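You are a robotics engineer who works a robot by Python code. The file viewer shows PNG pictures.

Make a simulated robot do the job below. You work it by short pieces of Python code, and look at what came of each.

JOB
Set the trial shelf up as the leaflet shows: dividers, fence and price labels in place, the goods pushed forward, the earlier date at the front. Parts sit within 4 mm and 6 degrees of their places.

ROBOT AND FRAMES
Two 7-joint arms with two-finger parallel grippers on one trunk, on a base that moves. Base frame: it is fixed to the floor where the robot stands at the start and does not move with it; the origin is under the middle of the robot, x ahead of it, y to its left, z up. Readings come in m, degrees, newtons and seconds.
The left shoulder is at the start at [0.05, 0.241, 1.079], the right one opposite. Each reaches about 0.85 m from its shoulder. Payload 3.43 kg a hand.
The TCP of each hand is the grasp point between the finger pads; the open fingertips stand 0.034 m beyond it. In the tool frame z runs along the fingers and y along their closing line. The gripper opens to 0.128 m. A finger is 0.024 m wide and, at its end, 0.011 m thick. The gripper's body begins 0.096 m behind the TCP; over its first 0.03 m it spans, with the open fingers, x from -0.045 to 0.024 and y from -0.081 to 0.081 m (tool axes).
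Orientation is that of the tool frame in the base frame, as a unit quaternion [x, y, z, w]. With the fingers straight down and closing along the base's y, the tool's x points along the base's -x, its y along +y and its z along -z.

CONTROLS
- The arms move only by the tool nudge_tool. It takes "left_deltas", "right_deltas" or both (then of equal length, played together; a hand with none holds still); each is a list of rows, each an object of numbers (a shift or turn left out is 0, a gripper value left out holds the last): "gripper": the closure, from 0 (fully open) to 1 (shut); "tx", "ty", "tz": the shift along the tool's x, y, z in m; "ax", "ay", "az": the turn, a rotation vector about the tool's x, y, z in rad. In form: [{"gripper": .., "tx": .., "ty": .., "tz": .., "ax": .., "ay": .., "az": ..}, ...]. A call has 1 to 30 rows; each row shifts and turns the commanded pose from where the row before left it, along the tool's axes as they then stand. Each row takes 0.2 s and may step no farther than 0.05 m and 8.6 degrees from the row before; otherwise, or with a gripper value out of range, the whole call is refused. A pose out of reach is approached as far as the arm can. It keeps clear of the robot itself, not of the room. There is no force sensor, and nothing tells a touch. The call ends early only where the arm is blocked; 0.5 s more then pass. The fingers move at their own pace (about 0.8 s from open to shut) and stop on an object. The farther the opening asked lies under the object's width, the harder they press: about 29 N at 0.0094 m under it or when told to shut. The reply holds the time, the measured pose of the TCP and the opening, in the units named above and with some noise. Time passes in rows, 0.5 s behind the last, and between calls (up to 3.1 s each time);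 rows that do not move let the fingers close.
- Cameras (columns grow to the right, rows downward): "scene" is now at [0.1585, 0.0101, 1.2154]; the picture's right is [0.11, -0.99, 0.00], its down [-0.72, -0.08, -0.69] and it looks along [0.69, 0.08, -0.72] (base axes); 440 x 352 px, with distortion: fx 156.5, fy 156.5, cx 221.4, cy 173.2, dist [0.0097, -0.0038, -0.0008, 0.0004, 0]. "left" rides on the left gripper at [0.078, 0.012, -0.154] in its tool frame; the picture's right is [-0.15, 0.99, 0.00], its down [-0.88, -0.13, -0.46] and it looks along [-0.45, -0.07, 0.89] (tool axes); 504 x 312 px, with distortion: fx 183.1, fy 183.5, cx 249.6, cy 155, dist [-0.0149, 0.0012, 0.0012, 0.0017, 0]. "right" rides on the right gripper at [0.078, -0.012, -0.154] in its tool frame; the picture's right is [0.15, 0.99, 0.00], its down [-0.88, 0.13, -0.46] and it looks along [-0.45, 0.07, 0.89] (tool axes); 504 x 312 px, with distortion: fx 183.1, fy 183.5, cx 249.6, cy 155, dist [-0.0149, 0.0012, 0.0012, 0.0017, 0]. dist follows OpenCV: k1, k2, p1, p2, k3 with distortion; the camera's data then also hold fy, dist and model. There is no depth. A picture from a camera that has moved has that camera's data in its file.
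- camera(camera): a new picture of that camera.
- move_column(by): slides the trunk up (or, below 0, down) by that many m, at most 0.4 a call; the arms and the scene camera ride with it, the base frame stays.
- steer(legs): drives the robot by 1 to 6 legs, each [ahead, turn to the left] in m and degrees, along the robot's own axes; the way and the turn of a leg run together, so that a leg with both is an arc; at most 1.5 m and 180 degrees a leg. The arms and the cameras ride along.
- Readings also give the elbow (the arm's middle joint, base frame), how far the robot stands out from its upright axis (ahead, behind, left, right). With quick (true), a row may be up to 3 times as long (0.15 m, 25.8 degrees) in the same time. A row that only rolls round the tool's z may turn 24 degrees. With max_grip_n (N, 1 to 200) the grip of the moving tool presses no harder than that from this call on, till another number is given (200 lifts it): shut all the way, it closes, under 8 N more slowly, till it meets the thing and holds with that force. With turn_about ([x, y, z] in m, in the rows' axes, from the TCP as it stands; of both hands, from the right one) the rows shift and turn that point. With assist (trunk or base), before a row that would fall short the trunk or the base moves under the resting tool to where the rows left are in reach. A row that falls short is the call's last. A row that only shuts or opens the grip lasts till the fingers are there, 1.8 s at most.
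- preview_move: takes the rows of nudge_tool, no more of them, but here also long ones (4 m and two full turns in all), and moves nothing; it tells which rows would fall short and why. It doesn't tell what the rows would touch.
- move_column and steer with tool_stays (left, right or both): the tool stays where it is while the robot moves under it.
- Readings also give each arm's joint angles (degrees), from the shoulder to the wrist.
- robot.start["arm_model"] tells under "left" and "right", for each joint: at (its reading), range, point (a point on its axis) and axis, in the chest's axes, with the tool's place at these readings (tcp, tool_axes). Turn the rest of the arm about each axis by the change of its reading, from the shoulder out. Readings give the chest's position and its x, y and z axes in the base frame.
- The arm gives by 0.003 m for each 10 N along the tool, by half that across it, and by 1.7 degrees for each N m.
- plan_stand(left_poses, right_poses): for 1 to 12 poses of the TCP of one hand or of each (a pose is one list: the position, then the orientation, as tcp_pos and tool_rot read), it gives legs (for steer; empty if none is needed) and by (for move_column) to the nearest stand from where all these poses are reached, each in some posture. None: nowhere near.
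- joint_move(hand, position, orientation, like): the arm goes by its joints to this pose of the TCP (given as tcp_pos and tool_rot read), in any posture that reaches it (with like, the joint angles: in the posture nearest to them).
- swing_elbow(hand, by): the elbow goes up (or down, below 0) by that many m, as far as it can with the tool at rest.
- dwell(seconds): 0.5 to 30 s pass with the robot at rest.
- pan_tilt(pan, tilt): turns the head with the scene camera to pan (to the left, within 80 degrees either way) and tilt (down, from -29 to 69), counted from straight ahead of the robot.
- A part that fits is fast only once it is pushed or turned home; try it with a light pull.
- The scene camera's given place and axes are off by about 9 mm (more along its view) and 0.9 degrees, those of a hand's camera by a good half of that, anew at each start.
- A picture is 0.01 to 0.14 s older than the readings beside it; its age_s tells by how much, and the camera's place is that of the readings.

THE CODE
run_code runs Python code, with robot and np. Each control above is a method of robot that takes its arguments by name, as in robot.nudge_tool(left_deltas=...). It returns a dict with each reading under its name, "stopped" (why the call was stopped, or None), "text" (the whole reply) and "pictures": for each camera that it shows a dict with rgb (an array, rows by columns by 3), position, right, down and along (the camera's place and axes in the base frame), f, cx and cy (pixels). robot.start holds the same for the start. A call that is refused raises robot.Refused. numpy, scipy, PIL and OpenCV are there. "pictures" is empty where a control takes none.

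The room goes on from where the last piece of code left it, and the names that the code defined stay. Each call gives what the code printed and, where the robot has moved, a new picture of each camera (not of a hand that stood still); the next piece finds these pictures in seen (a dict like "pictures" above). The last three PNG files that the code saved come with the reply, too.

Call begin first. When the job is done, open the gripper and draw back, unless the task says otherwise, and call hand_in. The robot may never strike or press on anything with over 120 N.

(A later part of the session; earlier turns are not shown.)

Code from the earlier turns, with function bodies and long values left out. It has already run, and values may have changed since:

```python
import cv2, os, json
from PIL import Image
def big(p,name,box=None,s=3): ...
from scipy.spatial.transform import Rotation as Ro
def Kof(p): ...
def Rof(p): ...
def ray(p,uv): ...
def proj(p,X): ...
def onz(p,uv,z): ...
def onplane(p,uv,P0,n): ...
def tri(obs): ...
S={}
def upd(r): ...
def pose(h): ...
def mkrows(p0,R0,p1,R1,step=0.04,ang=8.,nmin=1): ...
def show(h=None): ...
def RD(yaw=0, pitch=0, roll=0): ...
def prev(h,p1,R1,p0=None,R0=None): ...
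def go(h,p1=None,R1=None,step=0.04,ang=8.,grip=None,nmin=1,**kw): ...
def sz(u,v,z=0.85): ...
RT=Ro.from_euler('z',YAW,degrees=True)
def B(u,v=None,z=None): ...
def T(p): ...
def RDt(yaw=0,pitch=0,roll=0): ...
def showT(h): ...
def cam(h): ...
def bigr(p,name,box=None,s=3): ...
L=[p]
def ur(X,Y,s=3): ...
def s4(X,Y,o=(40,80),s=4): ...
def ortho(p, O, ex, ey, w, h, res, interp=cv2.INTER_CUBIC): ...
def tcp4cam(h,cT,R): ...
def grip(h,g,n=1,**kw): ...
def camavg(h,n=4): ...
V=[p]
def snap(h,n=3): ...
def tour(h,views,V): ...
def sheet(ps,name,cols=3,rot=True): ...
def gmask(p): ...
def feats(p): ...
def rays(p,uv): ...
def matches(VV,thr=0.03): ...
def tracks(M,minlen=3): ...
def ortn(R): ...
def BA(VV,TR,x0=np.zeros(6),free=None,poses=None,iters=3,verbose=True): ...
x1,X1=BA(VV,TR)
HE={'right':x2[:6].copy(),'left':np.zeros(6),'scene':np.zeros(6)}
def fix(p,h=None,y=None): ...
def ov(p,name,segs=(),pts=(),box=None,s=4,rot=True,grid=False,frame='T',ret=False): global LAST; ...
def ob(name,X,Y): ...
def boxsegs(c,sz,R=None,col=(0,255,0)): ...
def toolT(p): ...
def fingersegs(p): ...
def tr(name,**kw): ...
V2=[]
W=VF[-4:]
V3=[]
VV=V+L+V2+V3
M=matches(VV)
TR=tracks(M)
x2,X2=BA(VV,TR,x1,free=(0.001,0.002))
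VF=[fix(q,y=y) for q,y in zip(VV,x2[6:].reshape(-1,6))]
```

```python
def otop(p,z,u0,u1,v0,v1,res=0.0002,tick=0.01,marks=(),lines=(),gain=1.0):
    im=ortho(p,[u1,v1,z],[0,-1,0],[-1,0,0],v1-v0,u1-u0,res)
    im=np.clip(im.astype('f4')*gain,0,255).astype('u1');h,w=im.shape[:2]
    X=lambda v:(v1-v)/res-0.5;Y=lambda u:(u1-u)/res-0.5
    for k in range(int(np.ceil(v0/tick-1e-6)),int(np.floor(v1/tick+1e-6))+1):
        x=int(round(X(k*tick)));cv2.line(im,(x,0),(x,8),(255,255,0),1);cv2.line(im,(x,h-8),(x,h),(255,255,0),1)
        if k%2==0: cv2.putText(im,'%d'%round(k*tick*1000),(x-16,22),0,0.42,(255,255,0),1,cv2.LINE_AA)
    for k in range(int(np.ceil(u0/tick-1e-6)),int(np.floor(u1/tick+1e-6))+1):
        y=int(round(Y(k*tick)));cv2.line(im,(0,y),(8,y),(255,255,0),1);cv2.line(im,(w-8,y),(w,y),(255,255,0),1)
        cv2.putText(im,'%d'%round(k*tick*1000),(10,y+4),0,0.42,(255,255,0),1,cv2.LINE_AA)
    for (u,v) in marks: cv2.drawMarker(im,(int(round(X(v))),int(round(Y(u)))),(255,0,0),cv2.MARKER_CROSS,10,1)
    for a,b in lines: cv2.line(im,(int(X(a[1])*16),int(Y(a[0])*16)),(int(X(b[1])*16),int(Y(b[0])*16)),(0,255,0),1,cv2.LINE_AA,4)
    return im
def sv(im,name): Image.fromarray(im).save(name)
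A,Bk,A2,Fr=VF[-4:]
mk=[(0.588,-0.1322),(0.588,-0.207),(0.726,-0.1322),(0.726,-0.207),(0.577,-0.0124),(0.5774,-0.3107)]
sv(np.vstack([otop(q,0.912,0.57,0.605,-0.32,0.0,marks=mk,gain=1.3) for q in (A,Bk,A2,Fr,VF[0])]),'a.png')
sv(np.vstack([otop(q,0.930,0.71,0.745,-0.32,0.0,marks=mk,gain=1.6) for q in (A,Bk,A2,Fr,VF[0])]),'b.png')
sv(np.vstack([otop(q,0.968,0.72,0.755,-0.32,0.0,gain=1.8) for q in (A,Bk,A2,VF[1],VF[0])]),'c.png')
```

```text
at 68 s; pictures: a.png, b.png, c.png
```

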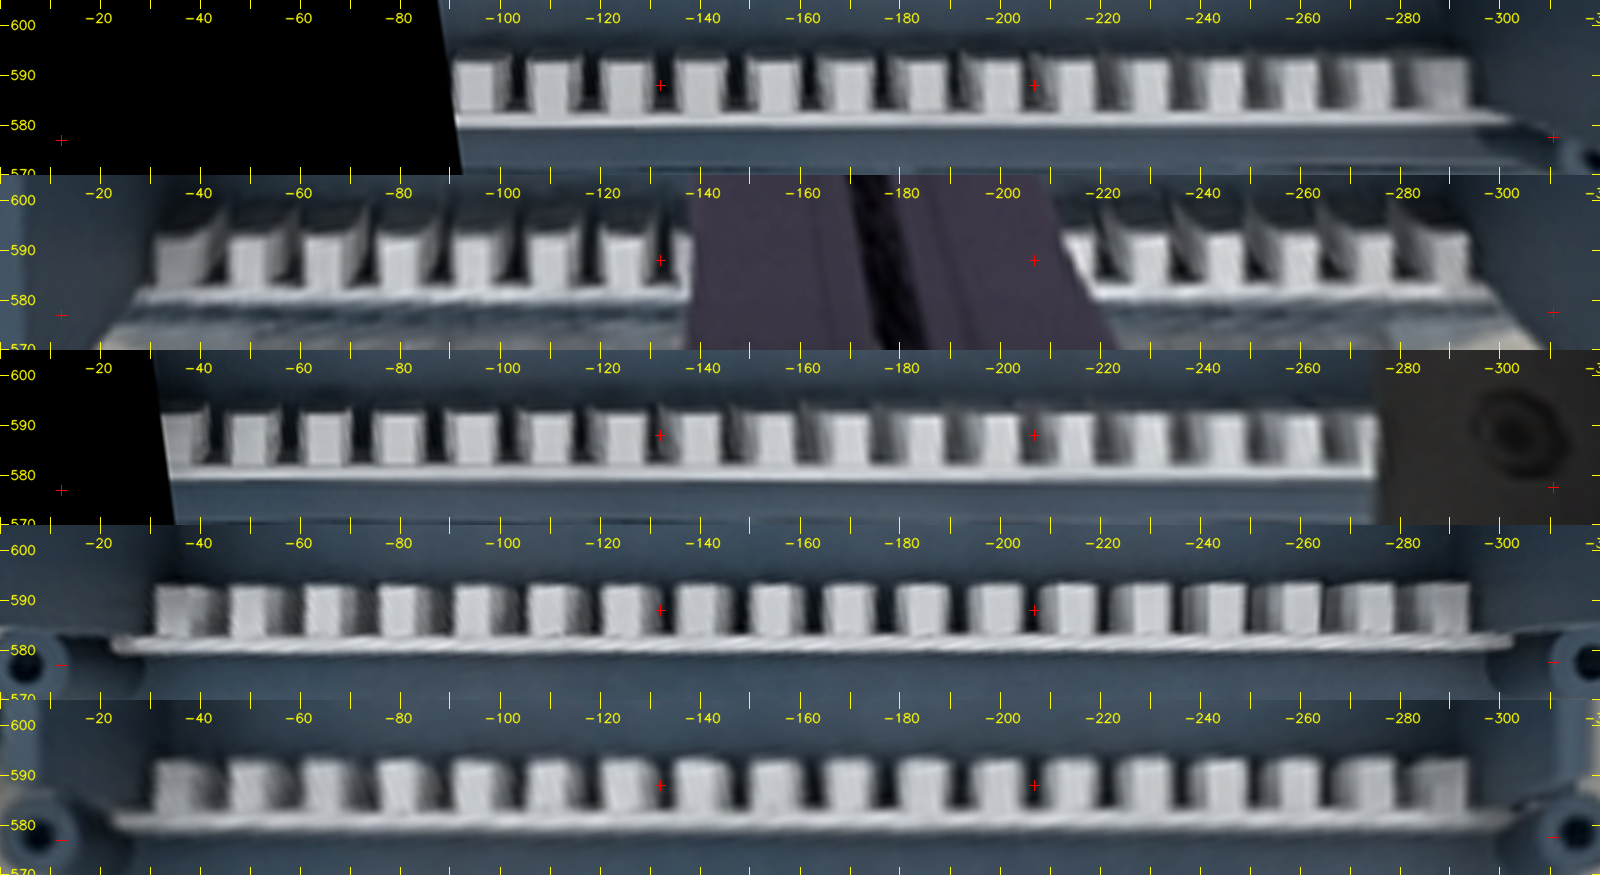

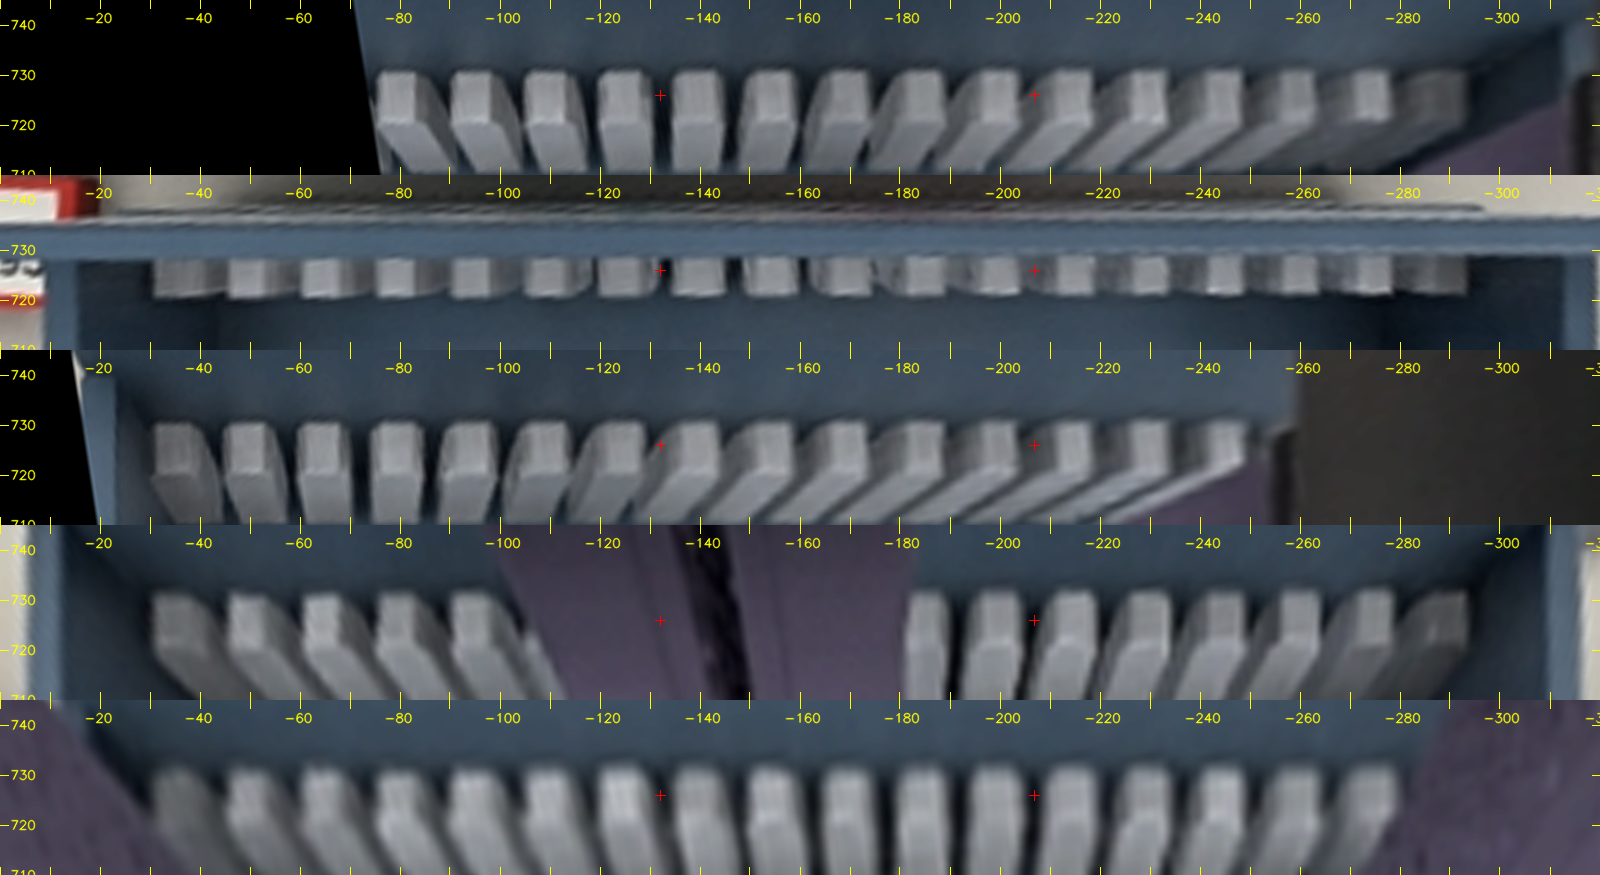

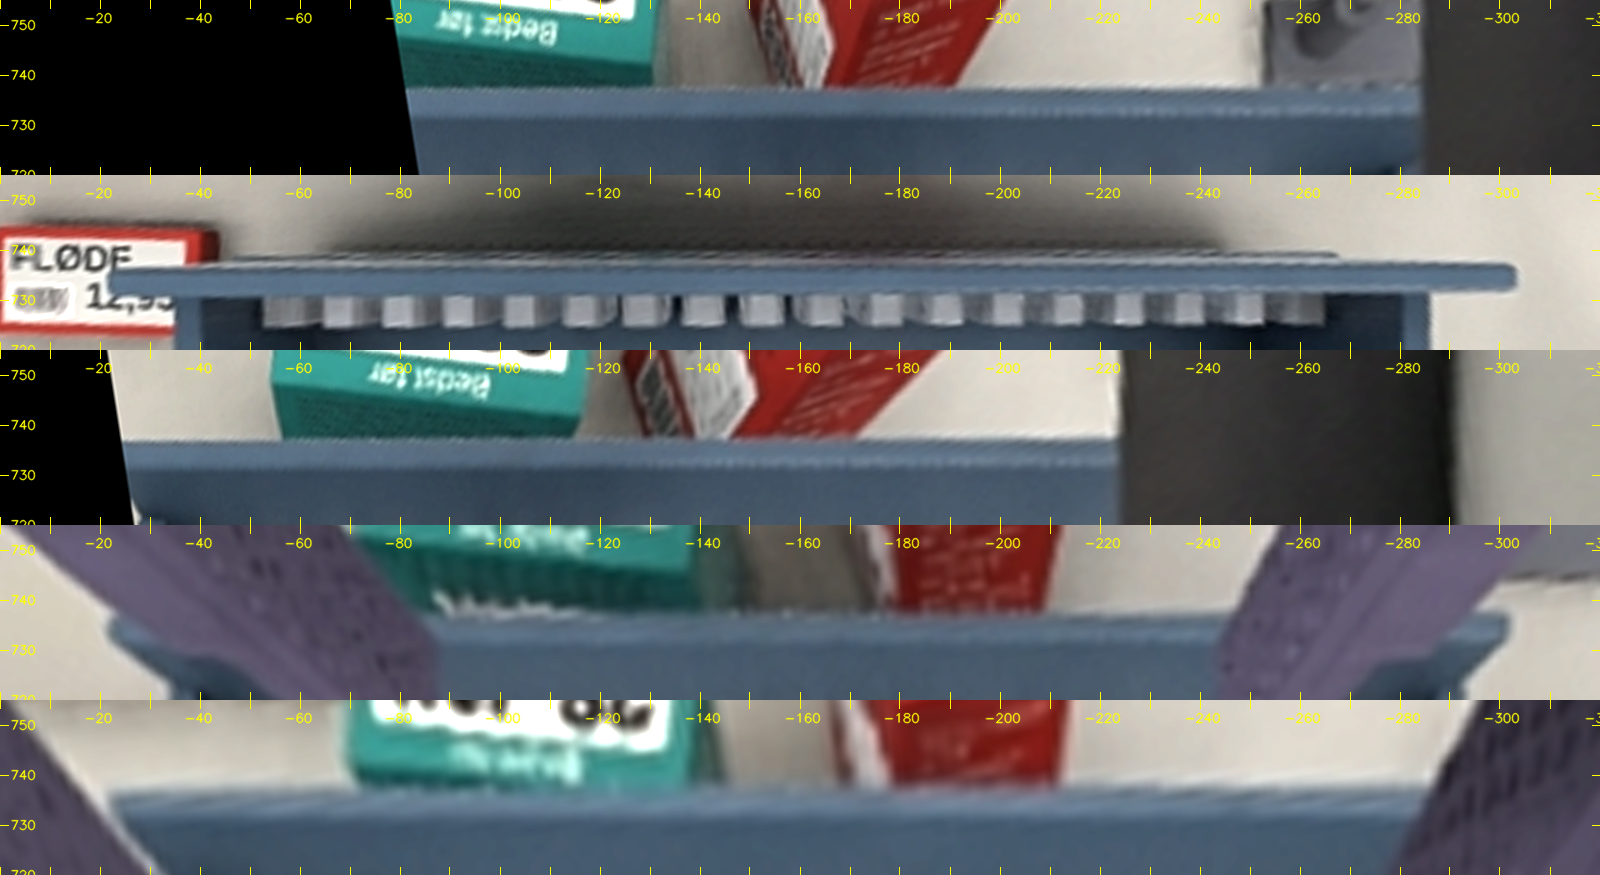

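```python
CO={'right':np.array([0.0775,-0.0117,-0.1543])}
offs=[q['tcp'][1].inv().apply(q['position']-q['tcp'][0]) for q in V+V2+V3];print(np.mean(offs,0),np.std(offs,0))
CO['right']=np.mean(offs,0)
RC={'right':Ro.from_matrix(np.array([q['tcp'][1].inv().as_matrix()@ortn(Rof(q)) for q in V+V2+V3])).mean()}
def est(h,p=None):
    p=p or cam(h);tp,R=pose(h)
    R2=Ro.from_matrix(ortn(Rof(p)))*RC[h].inv();Rm=Ro.concatenate([R,R2]).mean()
    return (tp+p['position']-Rm.apply(CO[h]))/2,Rm
def shot(h,n=3):
    p=snap(h,n);tp,R=est(h,p);p['tcp']=(tp,R);p['position']=tp+R.apply(CO[h]);p['right'],p['down'],p['along']=(R*RC[h]).as_matrix().T
    p['raw']=dict(p);return fix(p)
def rel(h,d=(0,0,0),rv=(0,0,0),step=0.01,nmin=1,**kw):
    # shift d and turn rv (deg), both in table axes
    p0,R0=pose(h);R1=Ro.from_rotvec(B(np.radians(rv)))*R0
    rows=mkrows(p0,R0,p0+B(d),R1,step,4,nmin)
    r=upd(robot.nudge_tool(**{h+'_deltas':rows},**kw))
    if r['stopped']:print('STOPPED',r['stopped'])
    return r
def goP(h,pT,R,step=0.03,tol=0.0005,n=2,**kw):
    go(h,B(pT),R,step=step,**kw)
    for i in range(n):
        tp,Rm=est(h);e=np.array(pT)-T(tp);rv=np.degrees(T((R*Rm.inv()).as_rotvec()))
        if np.linalg.norm(e)<tol*1.5 and np.linalg.norm(rv)<0.2:break
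        if np.linalg.norm(e)>0.008: print('large error',e);break
        rel(h,e*0.85,rv*0.85)
    rep(h,pT,R)
def rep(h,pT=None,R=None):
    tp,Rm=est(h);s='%s at %s w %.4f'%(h,T(tp),S[h+'_grip_width'])
    if pT is not None: s+=' err mm %s'%((T(tp)-np.array(pT))*1000).round(1)
    if R is not None: s+=' rot err %s'%np.degrees(T((Rm*R.inv()).as_rotvec())).round(2)
    print(s,'q',S[h+'_joint angles'])
def gw(w): return float(np.clip(1-w/0.128,0,1))
go('right',B(0.657,-0.16,1.03),RDt(0))
print(prev('right',B(0.6015,-0.4724,1.0),RDt(0)))
go('right',B(0.6015,-0.4724,1.0),RDt(0),grip=gw(0.04))
goP('right',[0.6015,-0.4724,0.96],RDt(0))
p=shot('right')
D1=boxsegs([0.6015,-0.4724,0.8845],[0.145,0.004,0.06]);D2=boxsegs([0.6015,-0.5323,0.8845],[0.145,0.004,0.06])
ov(p,'a.png',D1+D2+fingersegs(p),box=(160,20,330,215),s=5)
```

```text
[ 0.0767 -0.0114 -0.1543] [0.001  0.0008 0.0009]
off by [0.0017 0.0011 0.0026] 0.5311937476029334
every row is in reach
off by [-0.0021 -0.0007 -0.0026] 0.34624059404571944
right at [ 0.6012 -0.4724  0.96  ] w 0.0400 err mm [-0.3 -0.   0. ] rot err [-0.    0.14  0.19] q [107.9, 80.6, -112.6, 99.7, -88.0, 84.8, -162.1]
at 74 s; pictures: scene, right, a.png
```

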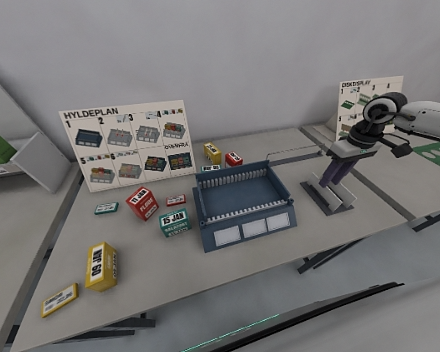

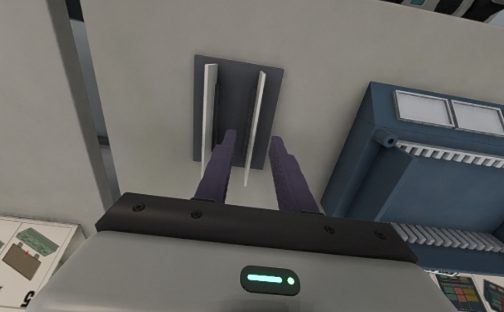

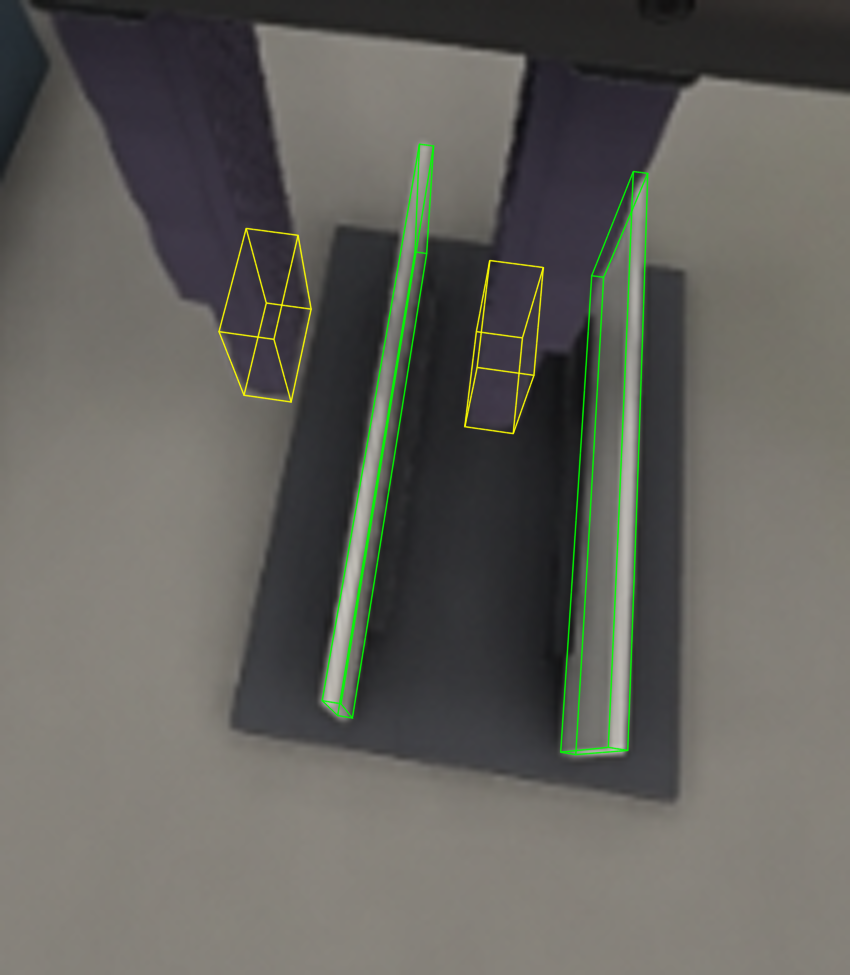

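```python
goP('right',[0.6015,-0.4724,0.919],RDt(0),step=0.015)
print(grip('right',1.0,3,max_grip_n=30))
G1=est('right');print(T(G1[0]))
p0=shot('right')
rel('right',[0,0,0.03],step=0.008)
rel('right',[0,0,0.10],step=0.025)
p=shot('right');rep('right')
def held(G,p,c,sz,R=None,col=(0,255,0)):
    tp,Rt=p['tcp'];dR=Rt*G[1].inv()
    cc=T(tp+dR.apply(B(c)-G[0]));return boxsegs(cc,sz,RT.inv()*dR*RT*(R or Ro.identity()),col)
a=ov(p0,None,D1,box=(200,20,310,215),s=5,ret=True)
b=ov(p,None,held(G1,p,[0.6015,-0.4724,0.8845],[0.145,0.004,0.06]),box=(200,20,310,215),s=5,ret=True)
sv(np.hstack([a,b]),'a.png')
```

```text
right at [ 0.6011 -0.4733  0.9199] w 0.0400 err mm [-0.4 -0.9  0.9] rot err [ 0.18 -0.07  0.04] q [102.7, 80.2, -114.1, 99.0, -89.5, 78.1, -162.1]
0.0026
[ 0.6013 -0.473   0.9199]
right at [ 0.5989 -0.4722  1.0504] w 0.0026 q [112.8, 80.4, -102.6, 98.8, -84.6, 99.1, -162.0]
at 80 s; pictures: scene, right, a.png
```

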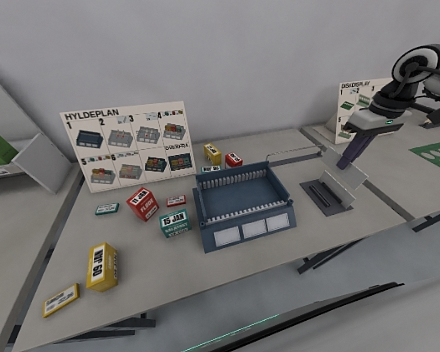

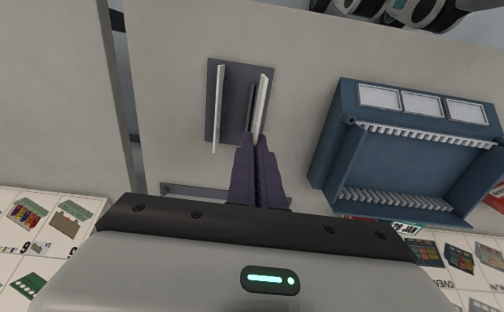

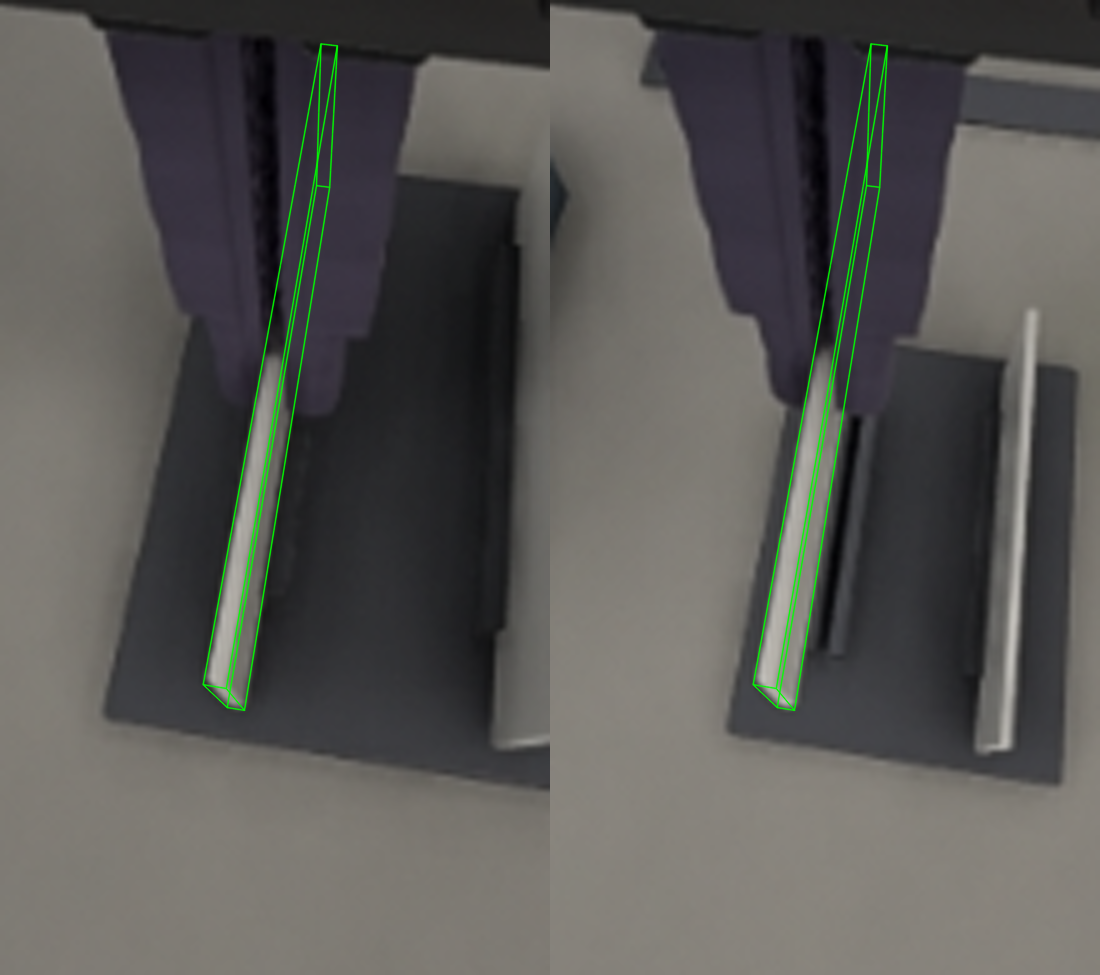

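```python
def shelfsegs():
    o=[]
    for k in range(18):
        v=-0.0348-0.015*k
        o+=[((0.583,v+s*0.0036,0.912),(0.593,v+s*0.0036,0.912),(255,120,0)) for s in(-1,1)]
        o+=[((0.7213,v+0.0003+s*0.0036,0.930),(0.7313,v+0.0003+s*0.0036,0.930),(255,120,0)) for s in(-1,1)]
    o+=[((0.5826,-0.022,0.912),(0.5831,-0.302,0.912),(255,120,0)),((0.731,-0.022,0.968),(0.7316,-0.302,0.968),(255,120,0))]
    return o
go('right',B(0.654,-0.1322,1.055),RDt(0.1))
goP('right',[0.6545,-0.1322,1.001],RDt(0.1),step=0.015)
p=shot('right')
ov(p,'a.png',shelfsegs()+held(G1,p,[0.6015,-0.4724,0.8845],[0.145,0.004,0.06]),box=(170,20,350,200),s=6)
r=upd(robot.pan_tilt(pan=-15,tilt=40));big(camavg('scene'),'b.png',(170,110,310,270),7)
```

```text
right at [ 0.6544 -0.1312  1.0011] w 0.0026 err mm [-0.1  1.   0.1] rot err [-0.11  0.03 -0.21] q [102.2, 32.3, -101.5, 99.7, -80.6, 83.7, -114.6]
at 85 s; pictures: scene, right, a.png, b.png
```

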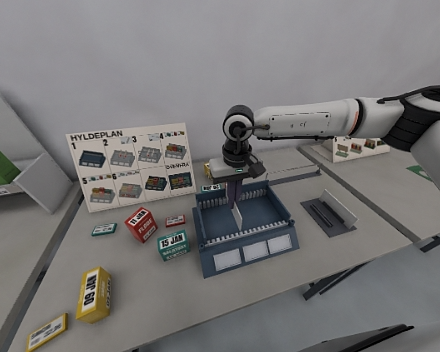

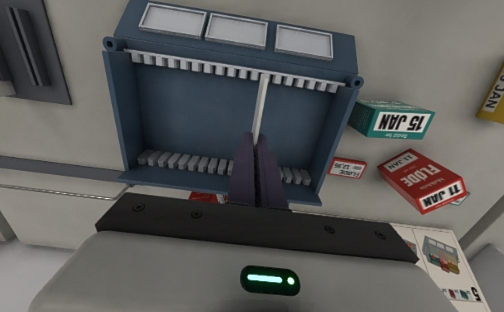

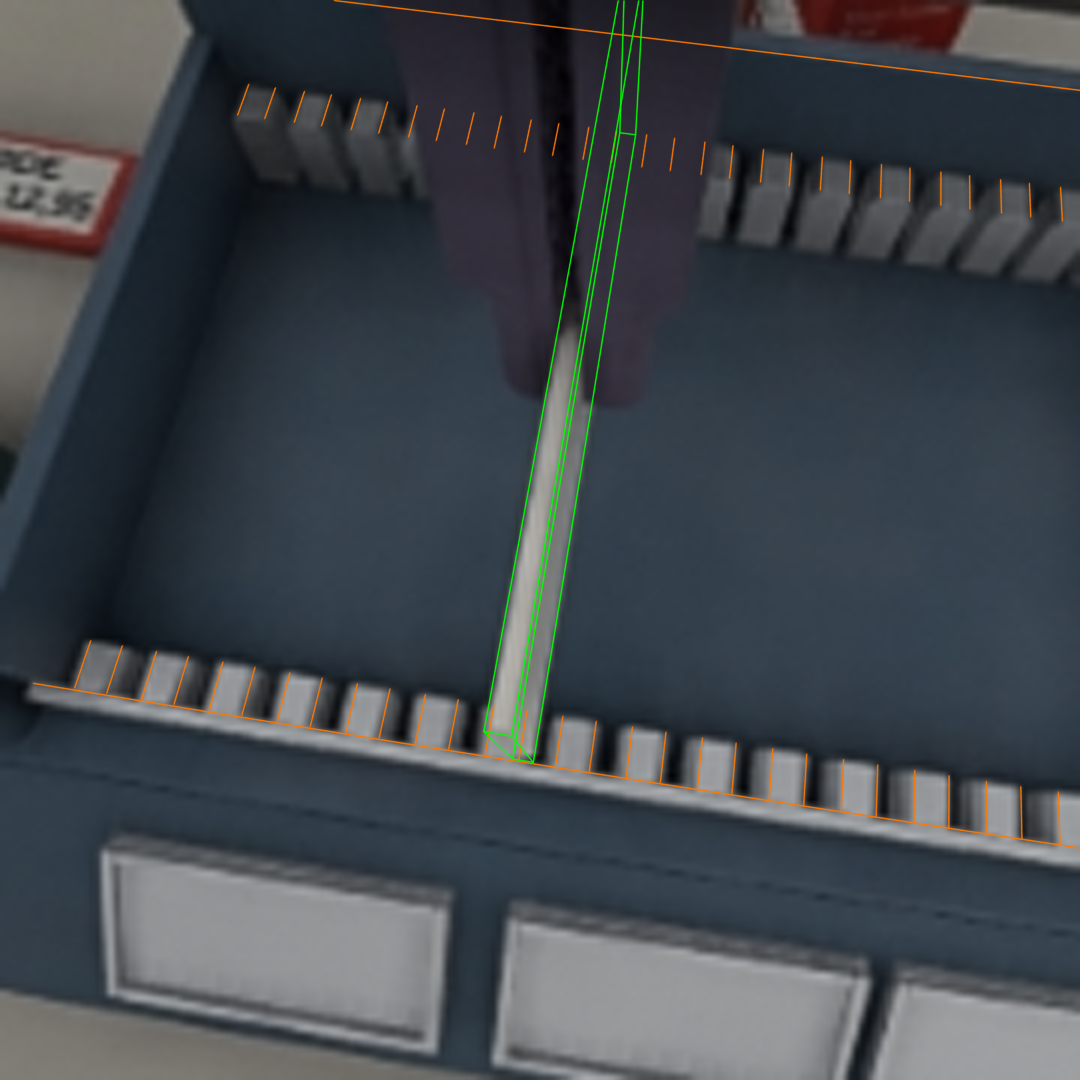

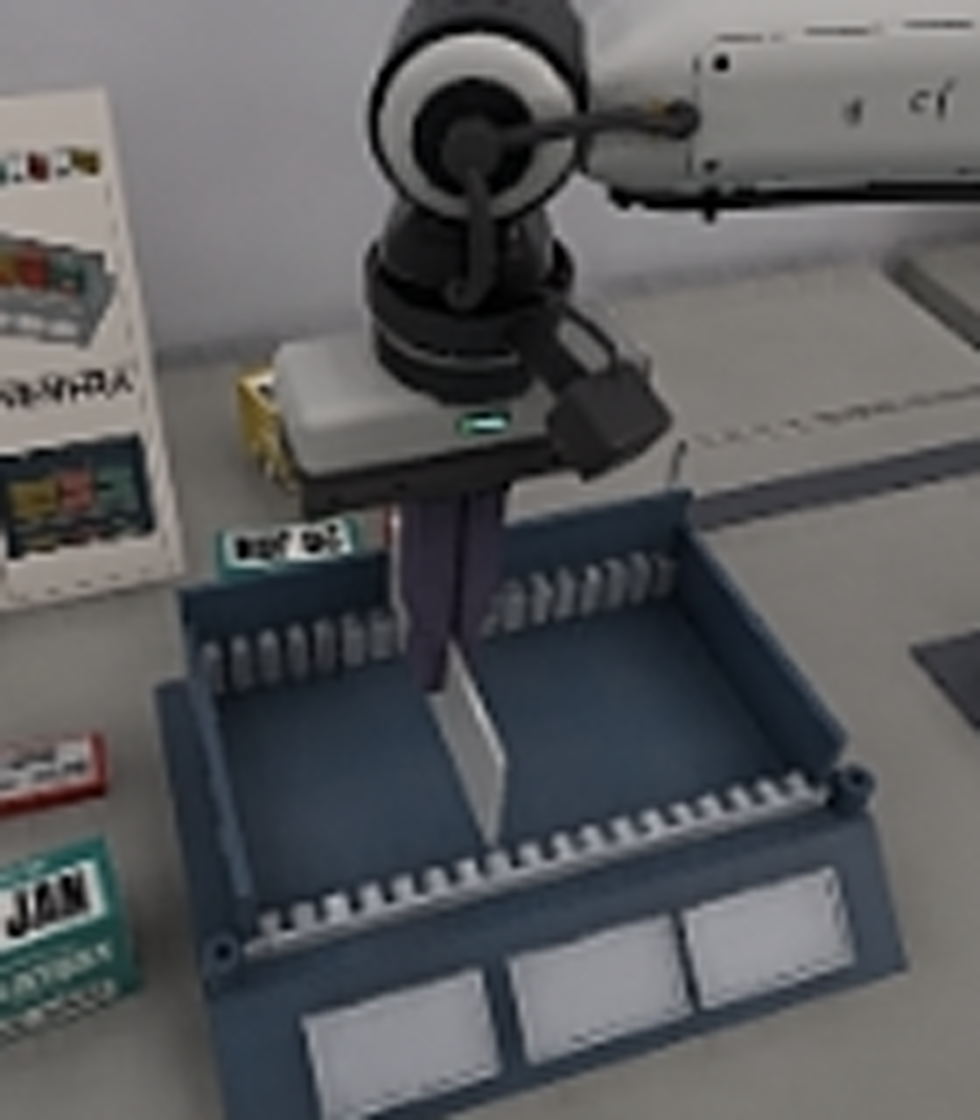

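```python
rel('right',[0,-0.0008,0],[0,0,0.1])
rel('right',[0.001,0,-0.012],step=0.003)
rep('right')
rel('right',[0.0012,0,-0.008],step=0.003)
rep('right',R=RDt(0.1))
p=shot('right')
ov(p,'a.png',shelfsegs()+held(G1,p,[0.6015,-0.4724,0.8845],[0.145,0.004,0.06]),box=(210,45,320,160),s=9)
```

```text
right at [ 0.656  -0.1319  0.9909] w 0.0026 q [101.1, 32.3, -102.1, 99.6, -81.8, 82.6, -114.6]
right at [ 0.6571 -0.132   0.9822] w 0.0026 rot err [-0.19  0.   -0.19] q [100.2, 32.1, -102.5, 99.4, -82.6, 81.9, -114.7]
at 88 s; pictures: scene, right, a.png
```

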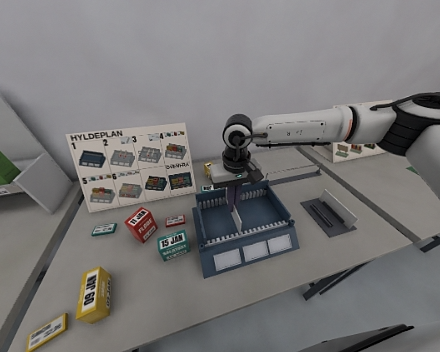

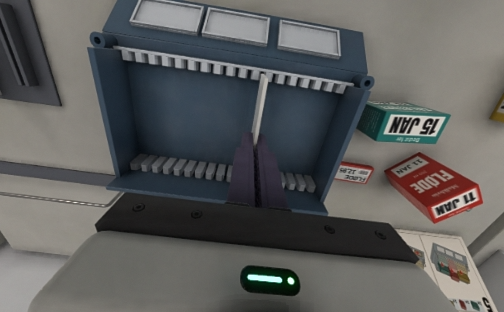

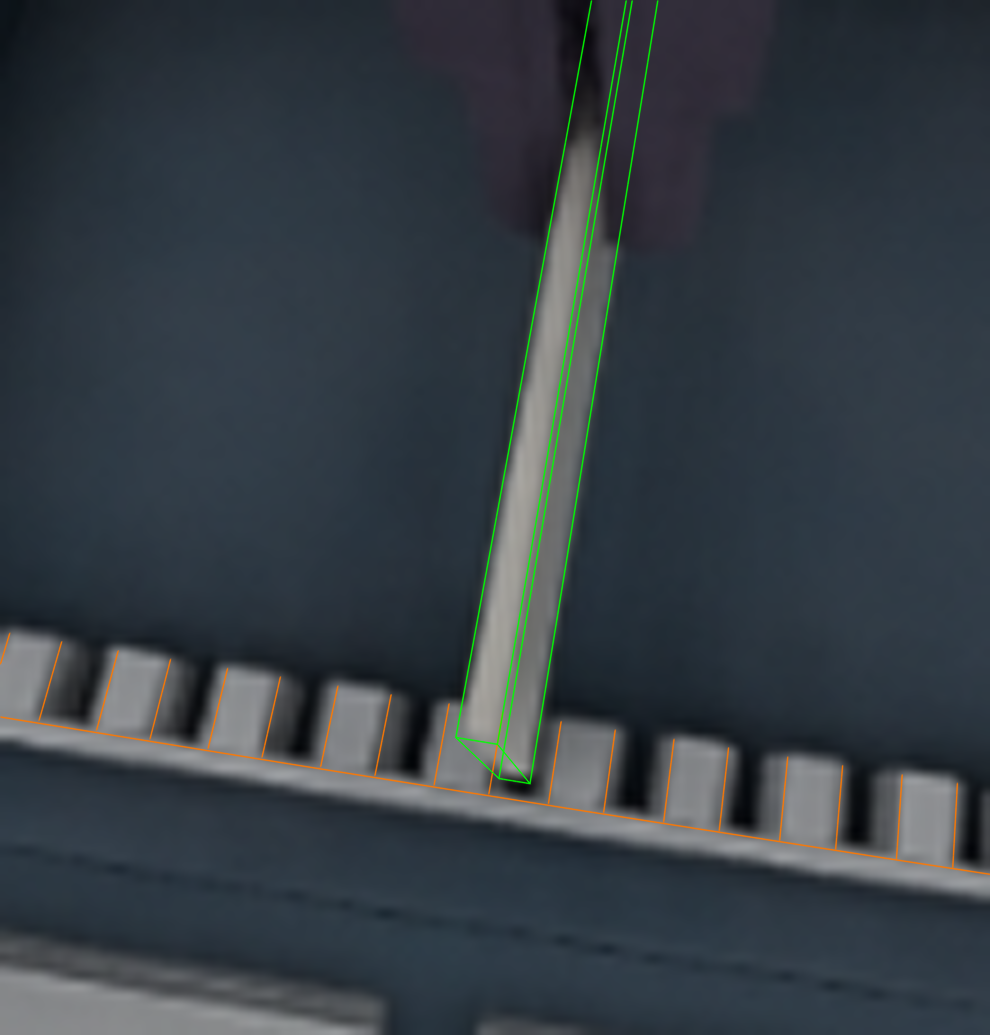

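```python
rel('right',[0,-0.0004,-0.008],step=0.002);rep('right',R=RDt(0.1))
rel('right',[0,0,-0.007],step=0.002);rep('right',R=RDt(0.1))
rel('right',[0,0,-0.003],step=0.0015);rep('right',R=RDt(0.1))
rel('right',[0,0,-0.003],step=0.0015);rep('right',R=RDt(0.1))
p=shot('right')
ov(p,'a.png',shelfsegs()+held(G1,p,[0.6015,-0.4724,0.8845],[0.145,0.004,0.06]),box=(210,45,320,160),s=9)
```

```text
right at [ 0.6564 -0.1333  0.9753] w 0.0026 rot err [ 0.09 -0.08  0.18] q [100.9, 32.2, -104.2, 99.6, -82.2, 80.3, -115.2]
right at [ 0.657  -0.1335  0.968 ] w 0.0026 rot err [ 0.06 -0.05  0.12] q [100.2, 32.3, -104.5, 99.7, -83.0, 79.6, -114.9]
right at [ 0.6572 -0.1329  0.9644] w 0.0026 rot err [-0.12 -0.07  0.05] q [99.8, 32.0, -104.7, 99.6, -83.3, 79.4, -114.7]
right at [ 0.6574 -0.1327  0.9643] w 0.0026 rot err [-0.13 -0.08  0.05] q [99.7, 31.9, -104.7, 99.4, -83.4, 79.4, -114.8]
at 92 s; pictures: scene, right, a.png
```

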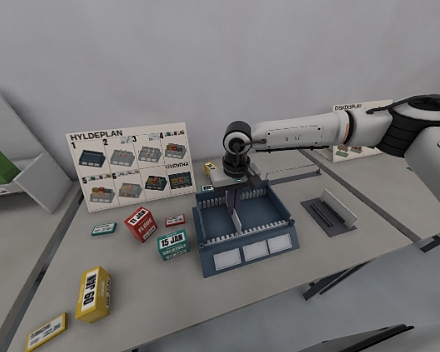

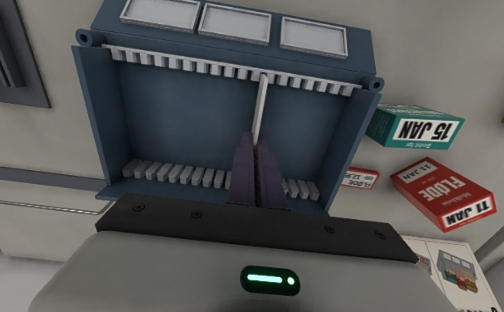

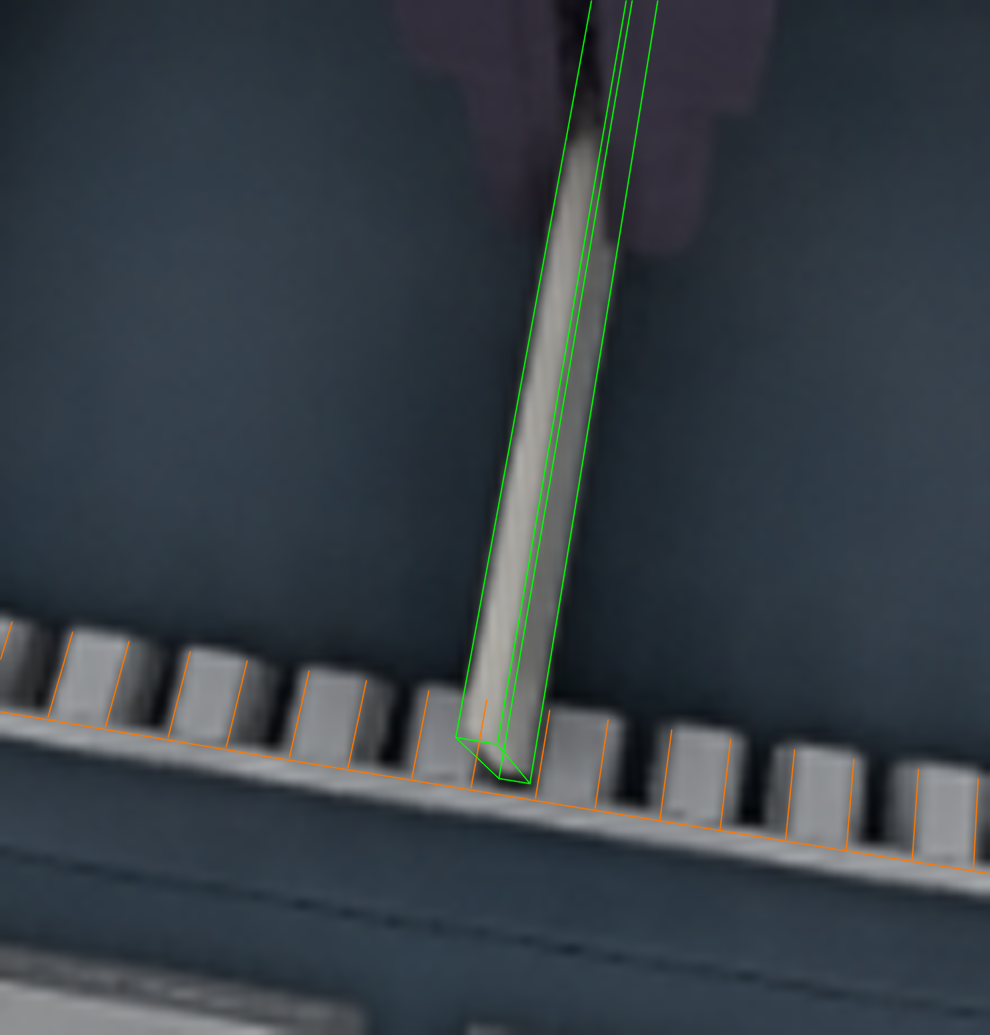

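```python
rel('right',[0,0,-0.002],step=0.001);rep('right')
rel('right',[0,0,0.005],step=0.002);rep('right')
rel('right',[0,0,0.003],step=0.0015);rep('right')
rel('right',[0,0,-0.005],step=0.0015);rep('right')
grip('right',gw(0.035),2)
rel('right',[0,0,0.08],step=0.02)
p=shot('right')
DA=boxsegs([0.657,-0.1322,0.9295],[0.145,0.004,0.06]);DB=boxsegs([0.657,-0.2072,0.9295],[0.145,0.004,0.06])
ov(p,'a.png',shelfsegs()+DA,box=(190,45,330,200),s=7)
```

```text
right at [ 0.6566 -0.1326  0.9642] w 0.0026 q [99.7, 31.8, -104.7, 99.3, -83.4, 79.5, -114.7]
right at [ 0.6571 -0.133   0.9642] w 0.0026 q [99.7, 32.0, -104.6, 99.5, -83.4, 79.4, -114.7]
right at [ 0.6566 -0.1328  0.9665] w 0.0026 q [99.9, 32.0, -104.4, 99.5, -83.2, 79.7, -114.8]
right at [ 0.6564 -0.1339  0.9647] w 0.0026 q [99.6, 32.0, -104.5, 99.5, -83.4, 79.5, -114.8]
at 98 s; pictures: scene, right, a.png
```

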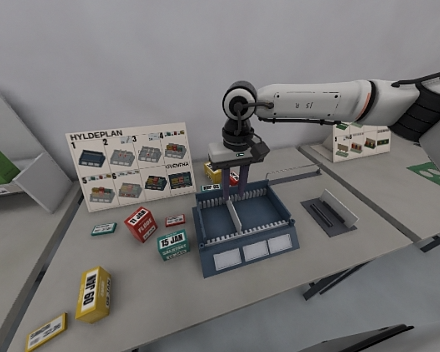

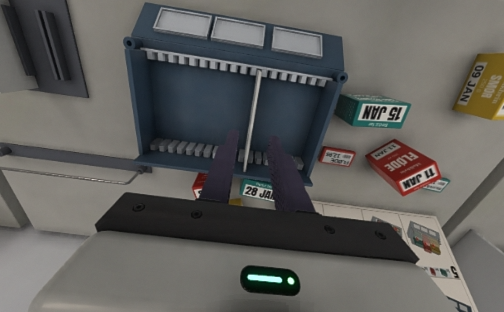

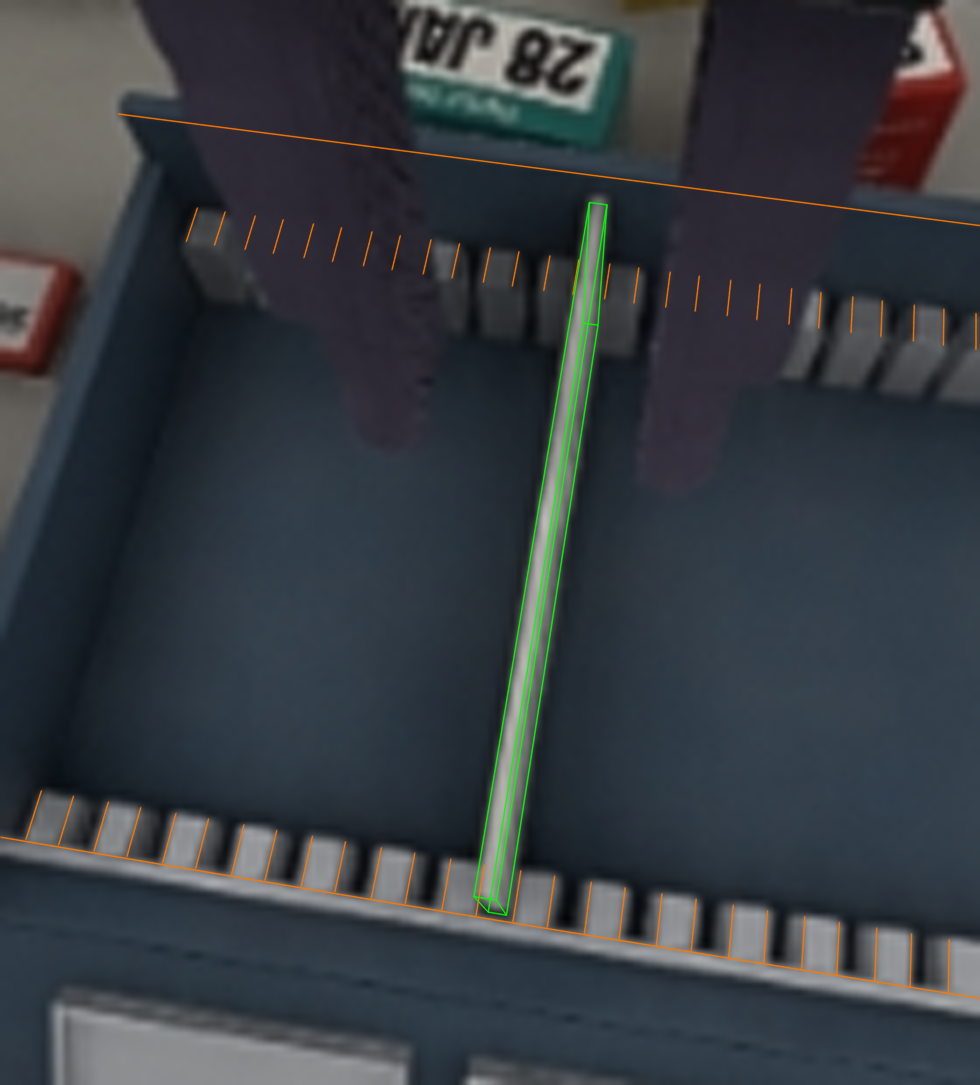

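```python
t=prev('right',B(0.6015,-0.5323,1.0),RDt(0));print(t)
if 'every' in t:
    go('right',B(0.6015,-0.45,1.04),RDt(0))
    goP('right',[0.6015,-0.5323,0.96],RDt(0))
    p=shot('right')
    ov(p,'a.png',D2+fingersegs(p),box=(160,20,330,215),s=5)
```

```text
every row is in reach
off by [-0.0018 -0.0008 -0.0024] 0.1672329368530073
right at [ 0.6012 -0.5318  0.9589] w 0.0348 err mm [-0.3  0.5 -1.1] rot err [-0.16  0.01 -0.21] q [102.8, 82.9, -105.3, 90.8, -88.6, 87.4, -172.5]
at 107 s; pictures: scene, right, a.png
```

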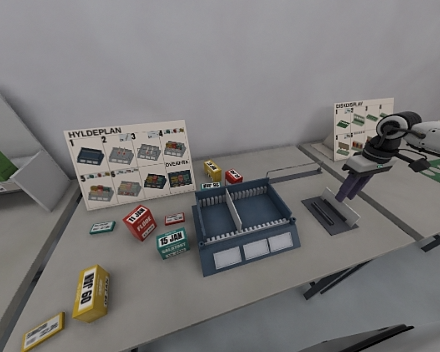

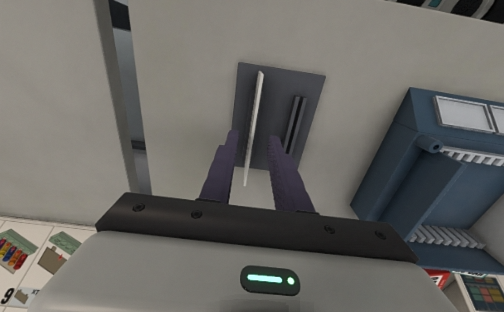

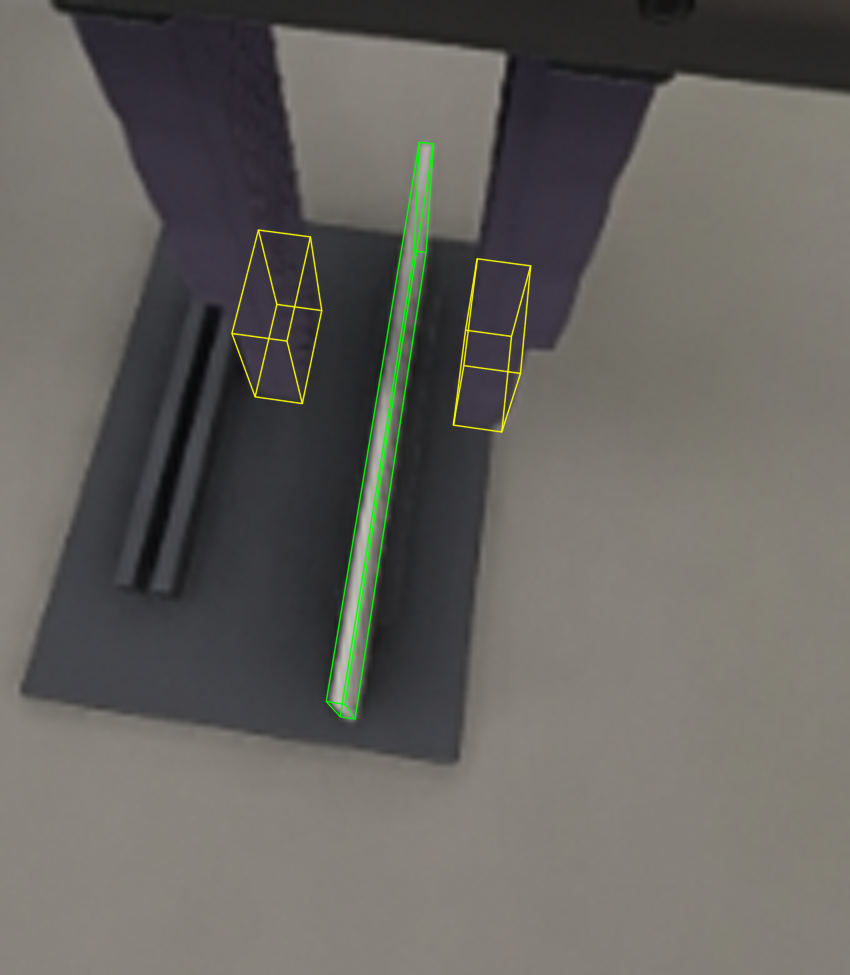

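```python
goP('right',[0.6015,-0.5323,0.9195],RDt(0),step=0.015)
print(grip('right',1.0,3,max_grip_n=30))
G1=est('right');print(T(G1[0]))
rel('right',[0,0,0.03],step=0.008)
rel('right',[0,0,0.10],step=0.025)
go('right',B(0.654,-0.2072,1.055),RDt(0.1))
goP('right',[0.6545,-0.2072,1.001],RDt(0.1),step=0.015)
p=shot('right')
ov(p,'a.png',shelfsegs()+DA+held(G1,p,[0.6015,-0.5323,0.8845],[0.145,0.004,0.06]),box=(170,20,350,200),s=6)
```

```text
right at [ 0.6016 -0.5336  0.9208] w 0.0348 err mm [ 0.1 -1.3  1.3] rot err [-0.14 -0.14 -0.19] q [95.7, 82.6, -103.5, 90.1, -89.4, 82.0, -172.8]
0.0024
[ 0.6016 -0.5335  0.9208]
off by [ 0.0003 -0.0018  0.0032] 0.2562537383652515
right at [ 0.654  -0.2061  1.0011] w 0.0024 err mm [-0.5  1.1  0.1] rot err [ 0.06 -0.18  0.11] q [92.2, 45.1, -87.8, 103.4, -87.8, 93.2, -122.2]
at 118 s; pictures: scene, right, a.png
```

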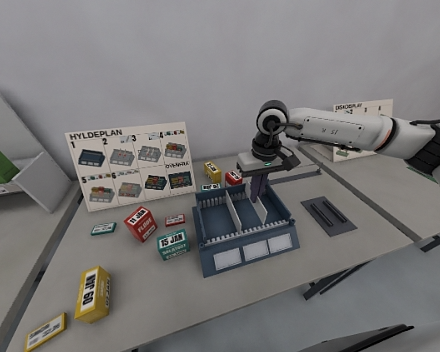

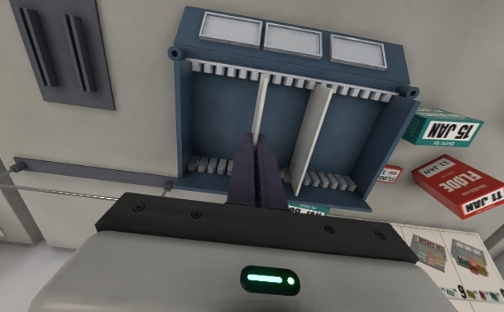

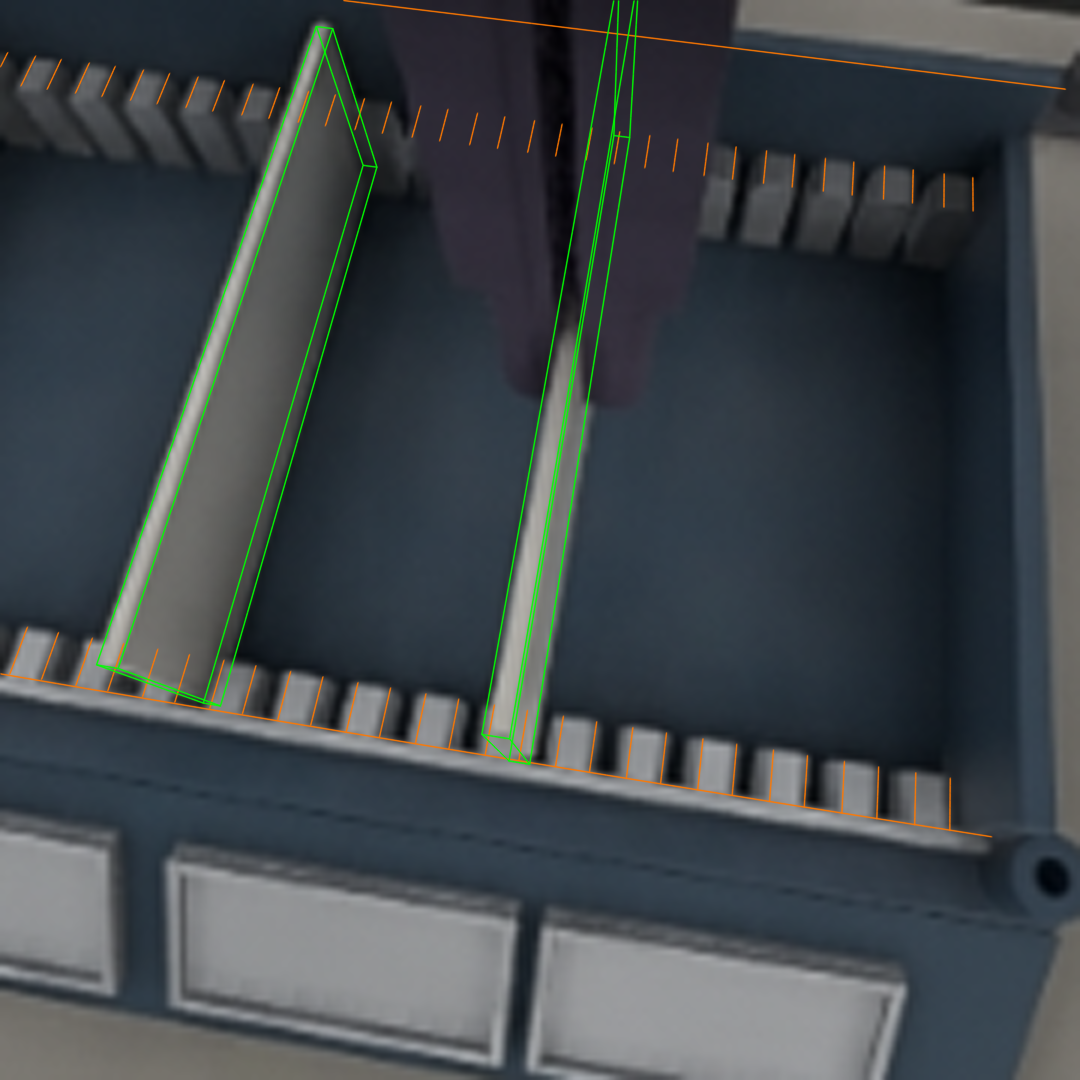

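```python
rel('right',[0,-0.0006,0])
rel('right',[0.0012,0,-0.012],step=0.003);rep('right',R=RDt(0.1))
rel('right',[0.0012,0,-0.008],step=0.003);rep('right',R=RDt(0.1))
p=shot('right')
ov(p,'a.png',shelfsegs()+held(G1,p,[0.6015,-0.5332,0.8845],[0.145,0.004,0.06]),box=(210,45,320,160),s=9)
```

```text
right at [ 0.6545 -0.2071  0.9883] w 0.0024 rot err [ 0.05 -0.2   0.11] q [90.8, 45.2, -88.4, 103.4, -89.1, 91.9, -122.3]
right at [ 0.6561 -0.2079  0.9806] w 0.0024 rot err [ 0.   -0.18  0.08] q [90.0, 45.1, -88.8, 103.2, -89.9, 91.1, -122.5]
at 120 s; pictures: scene, right, a.png
```

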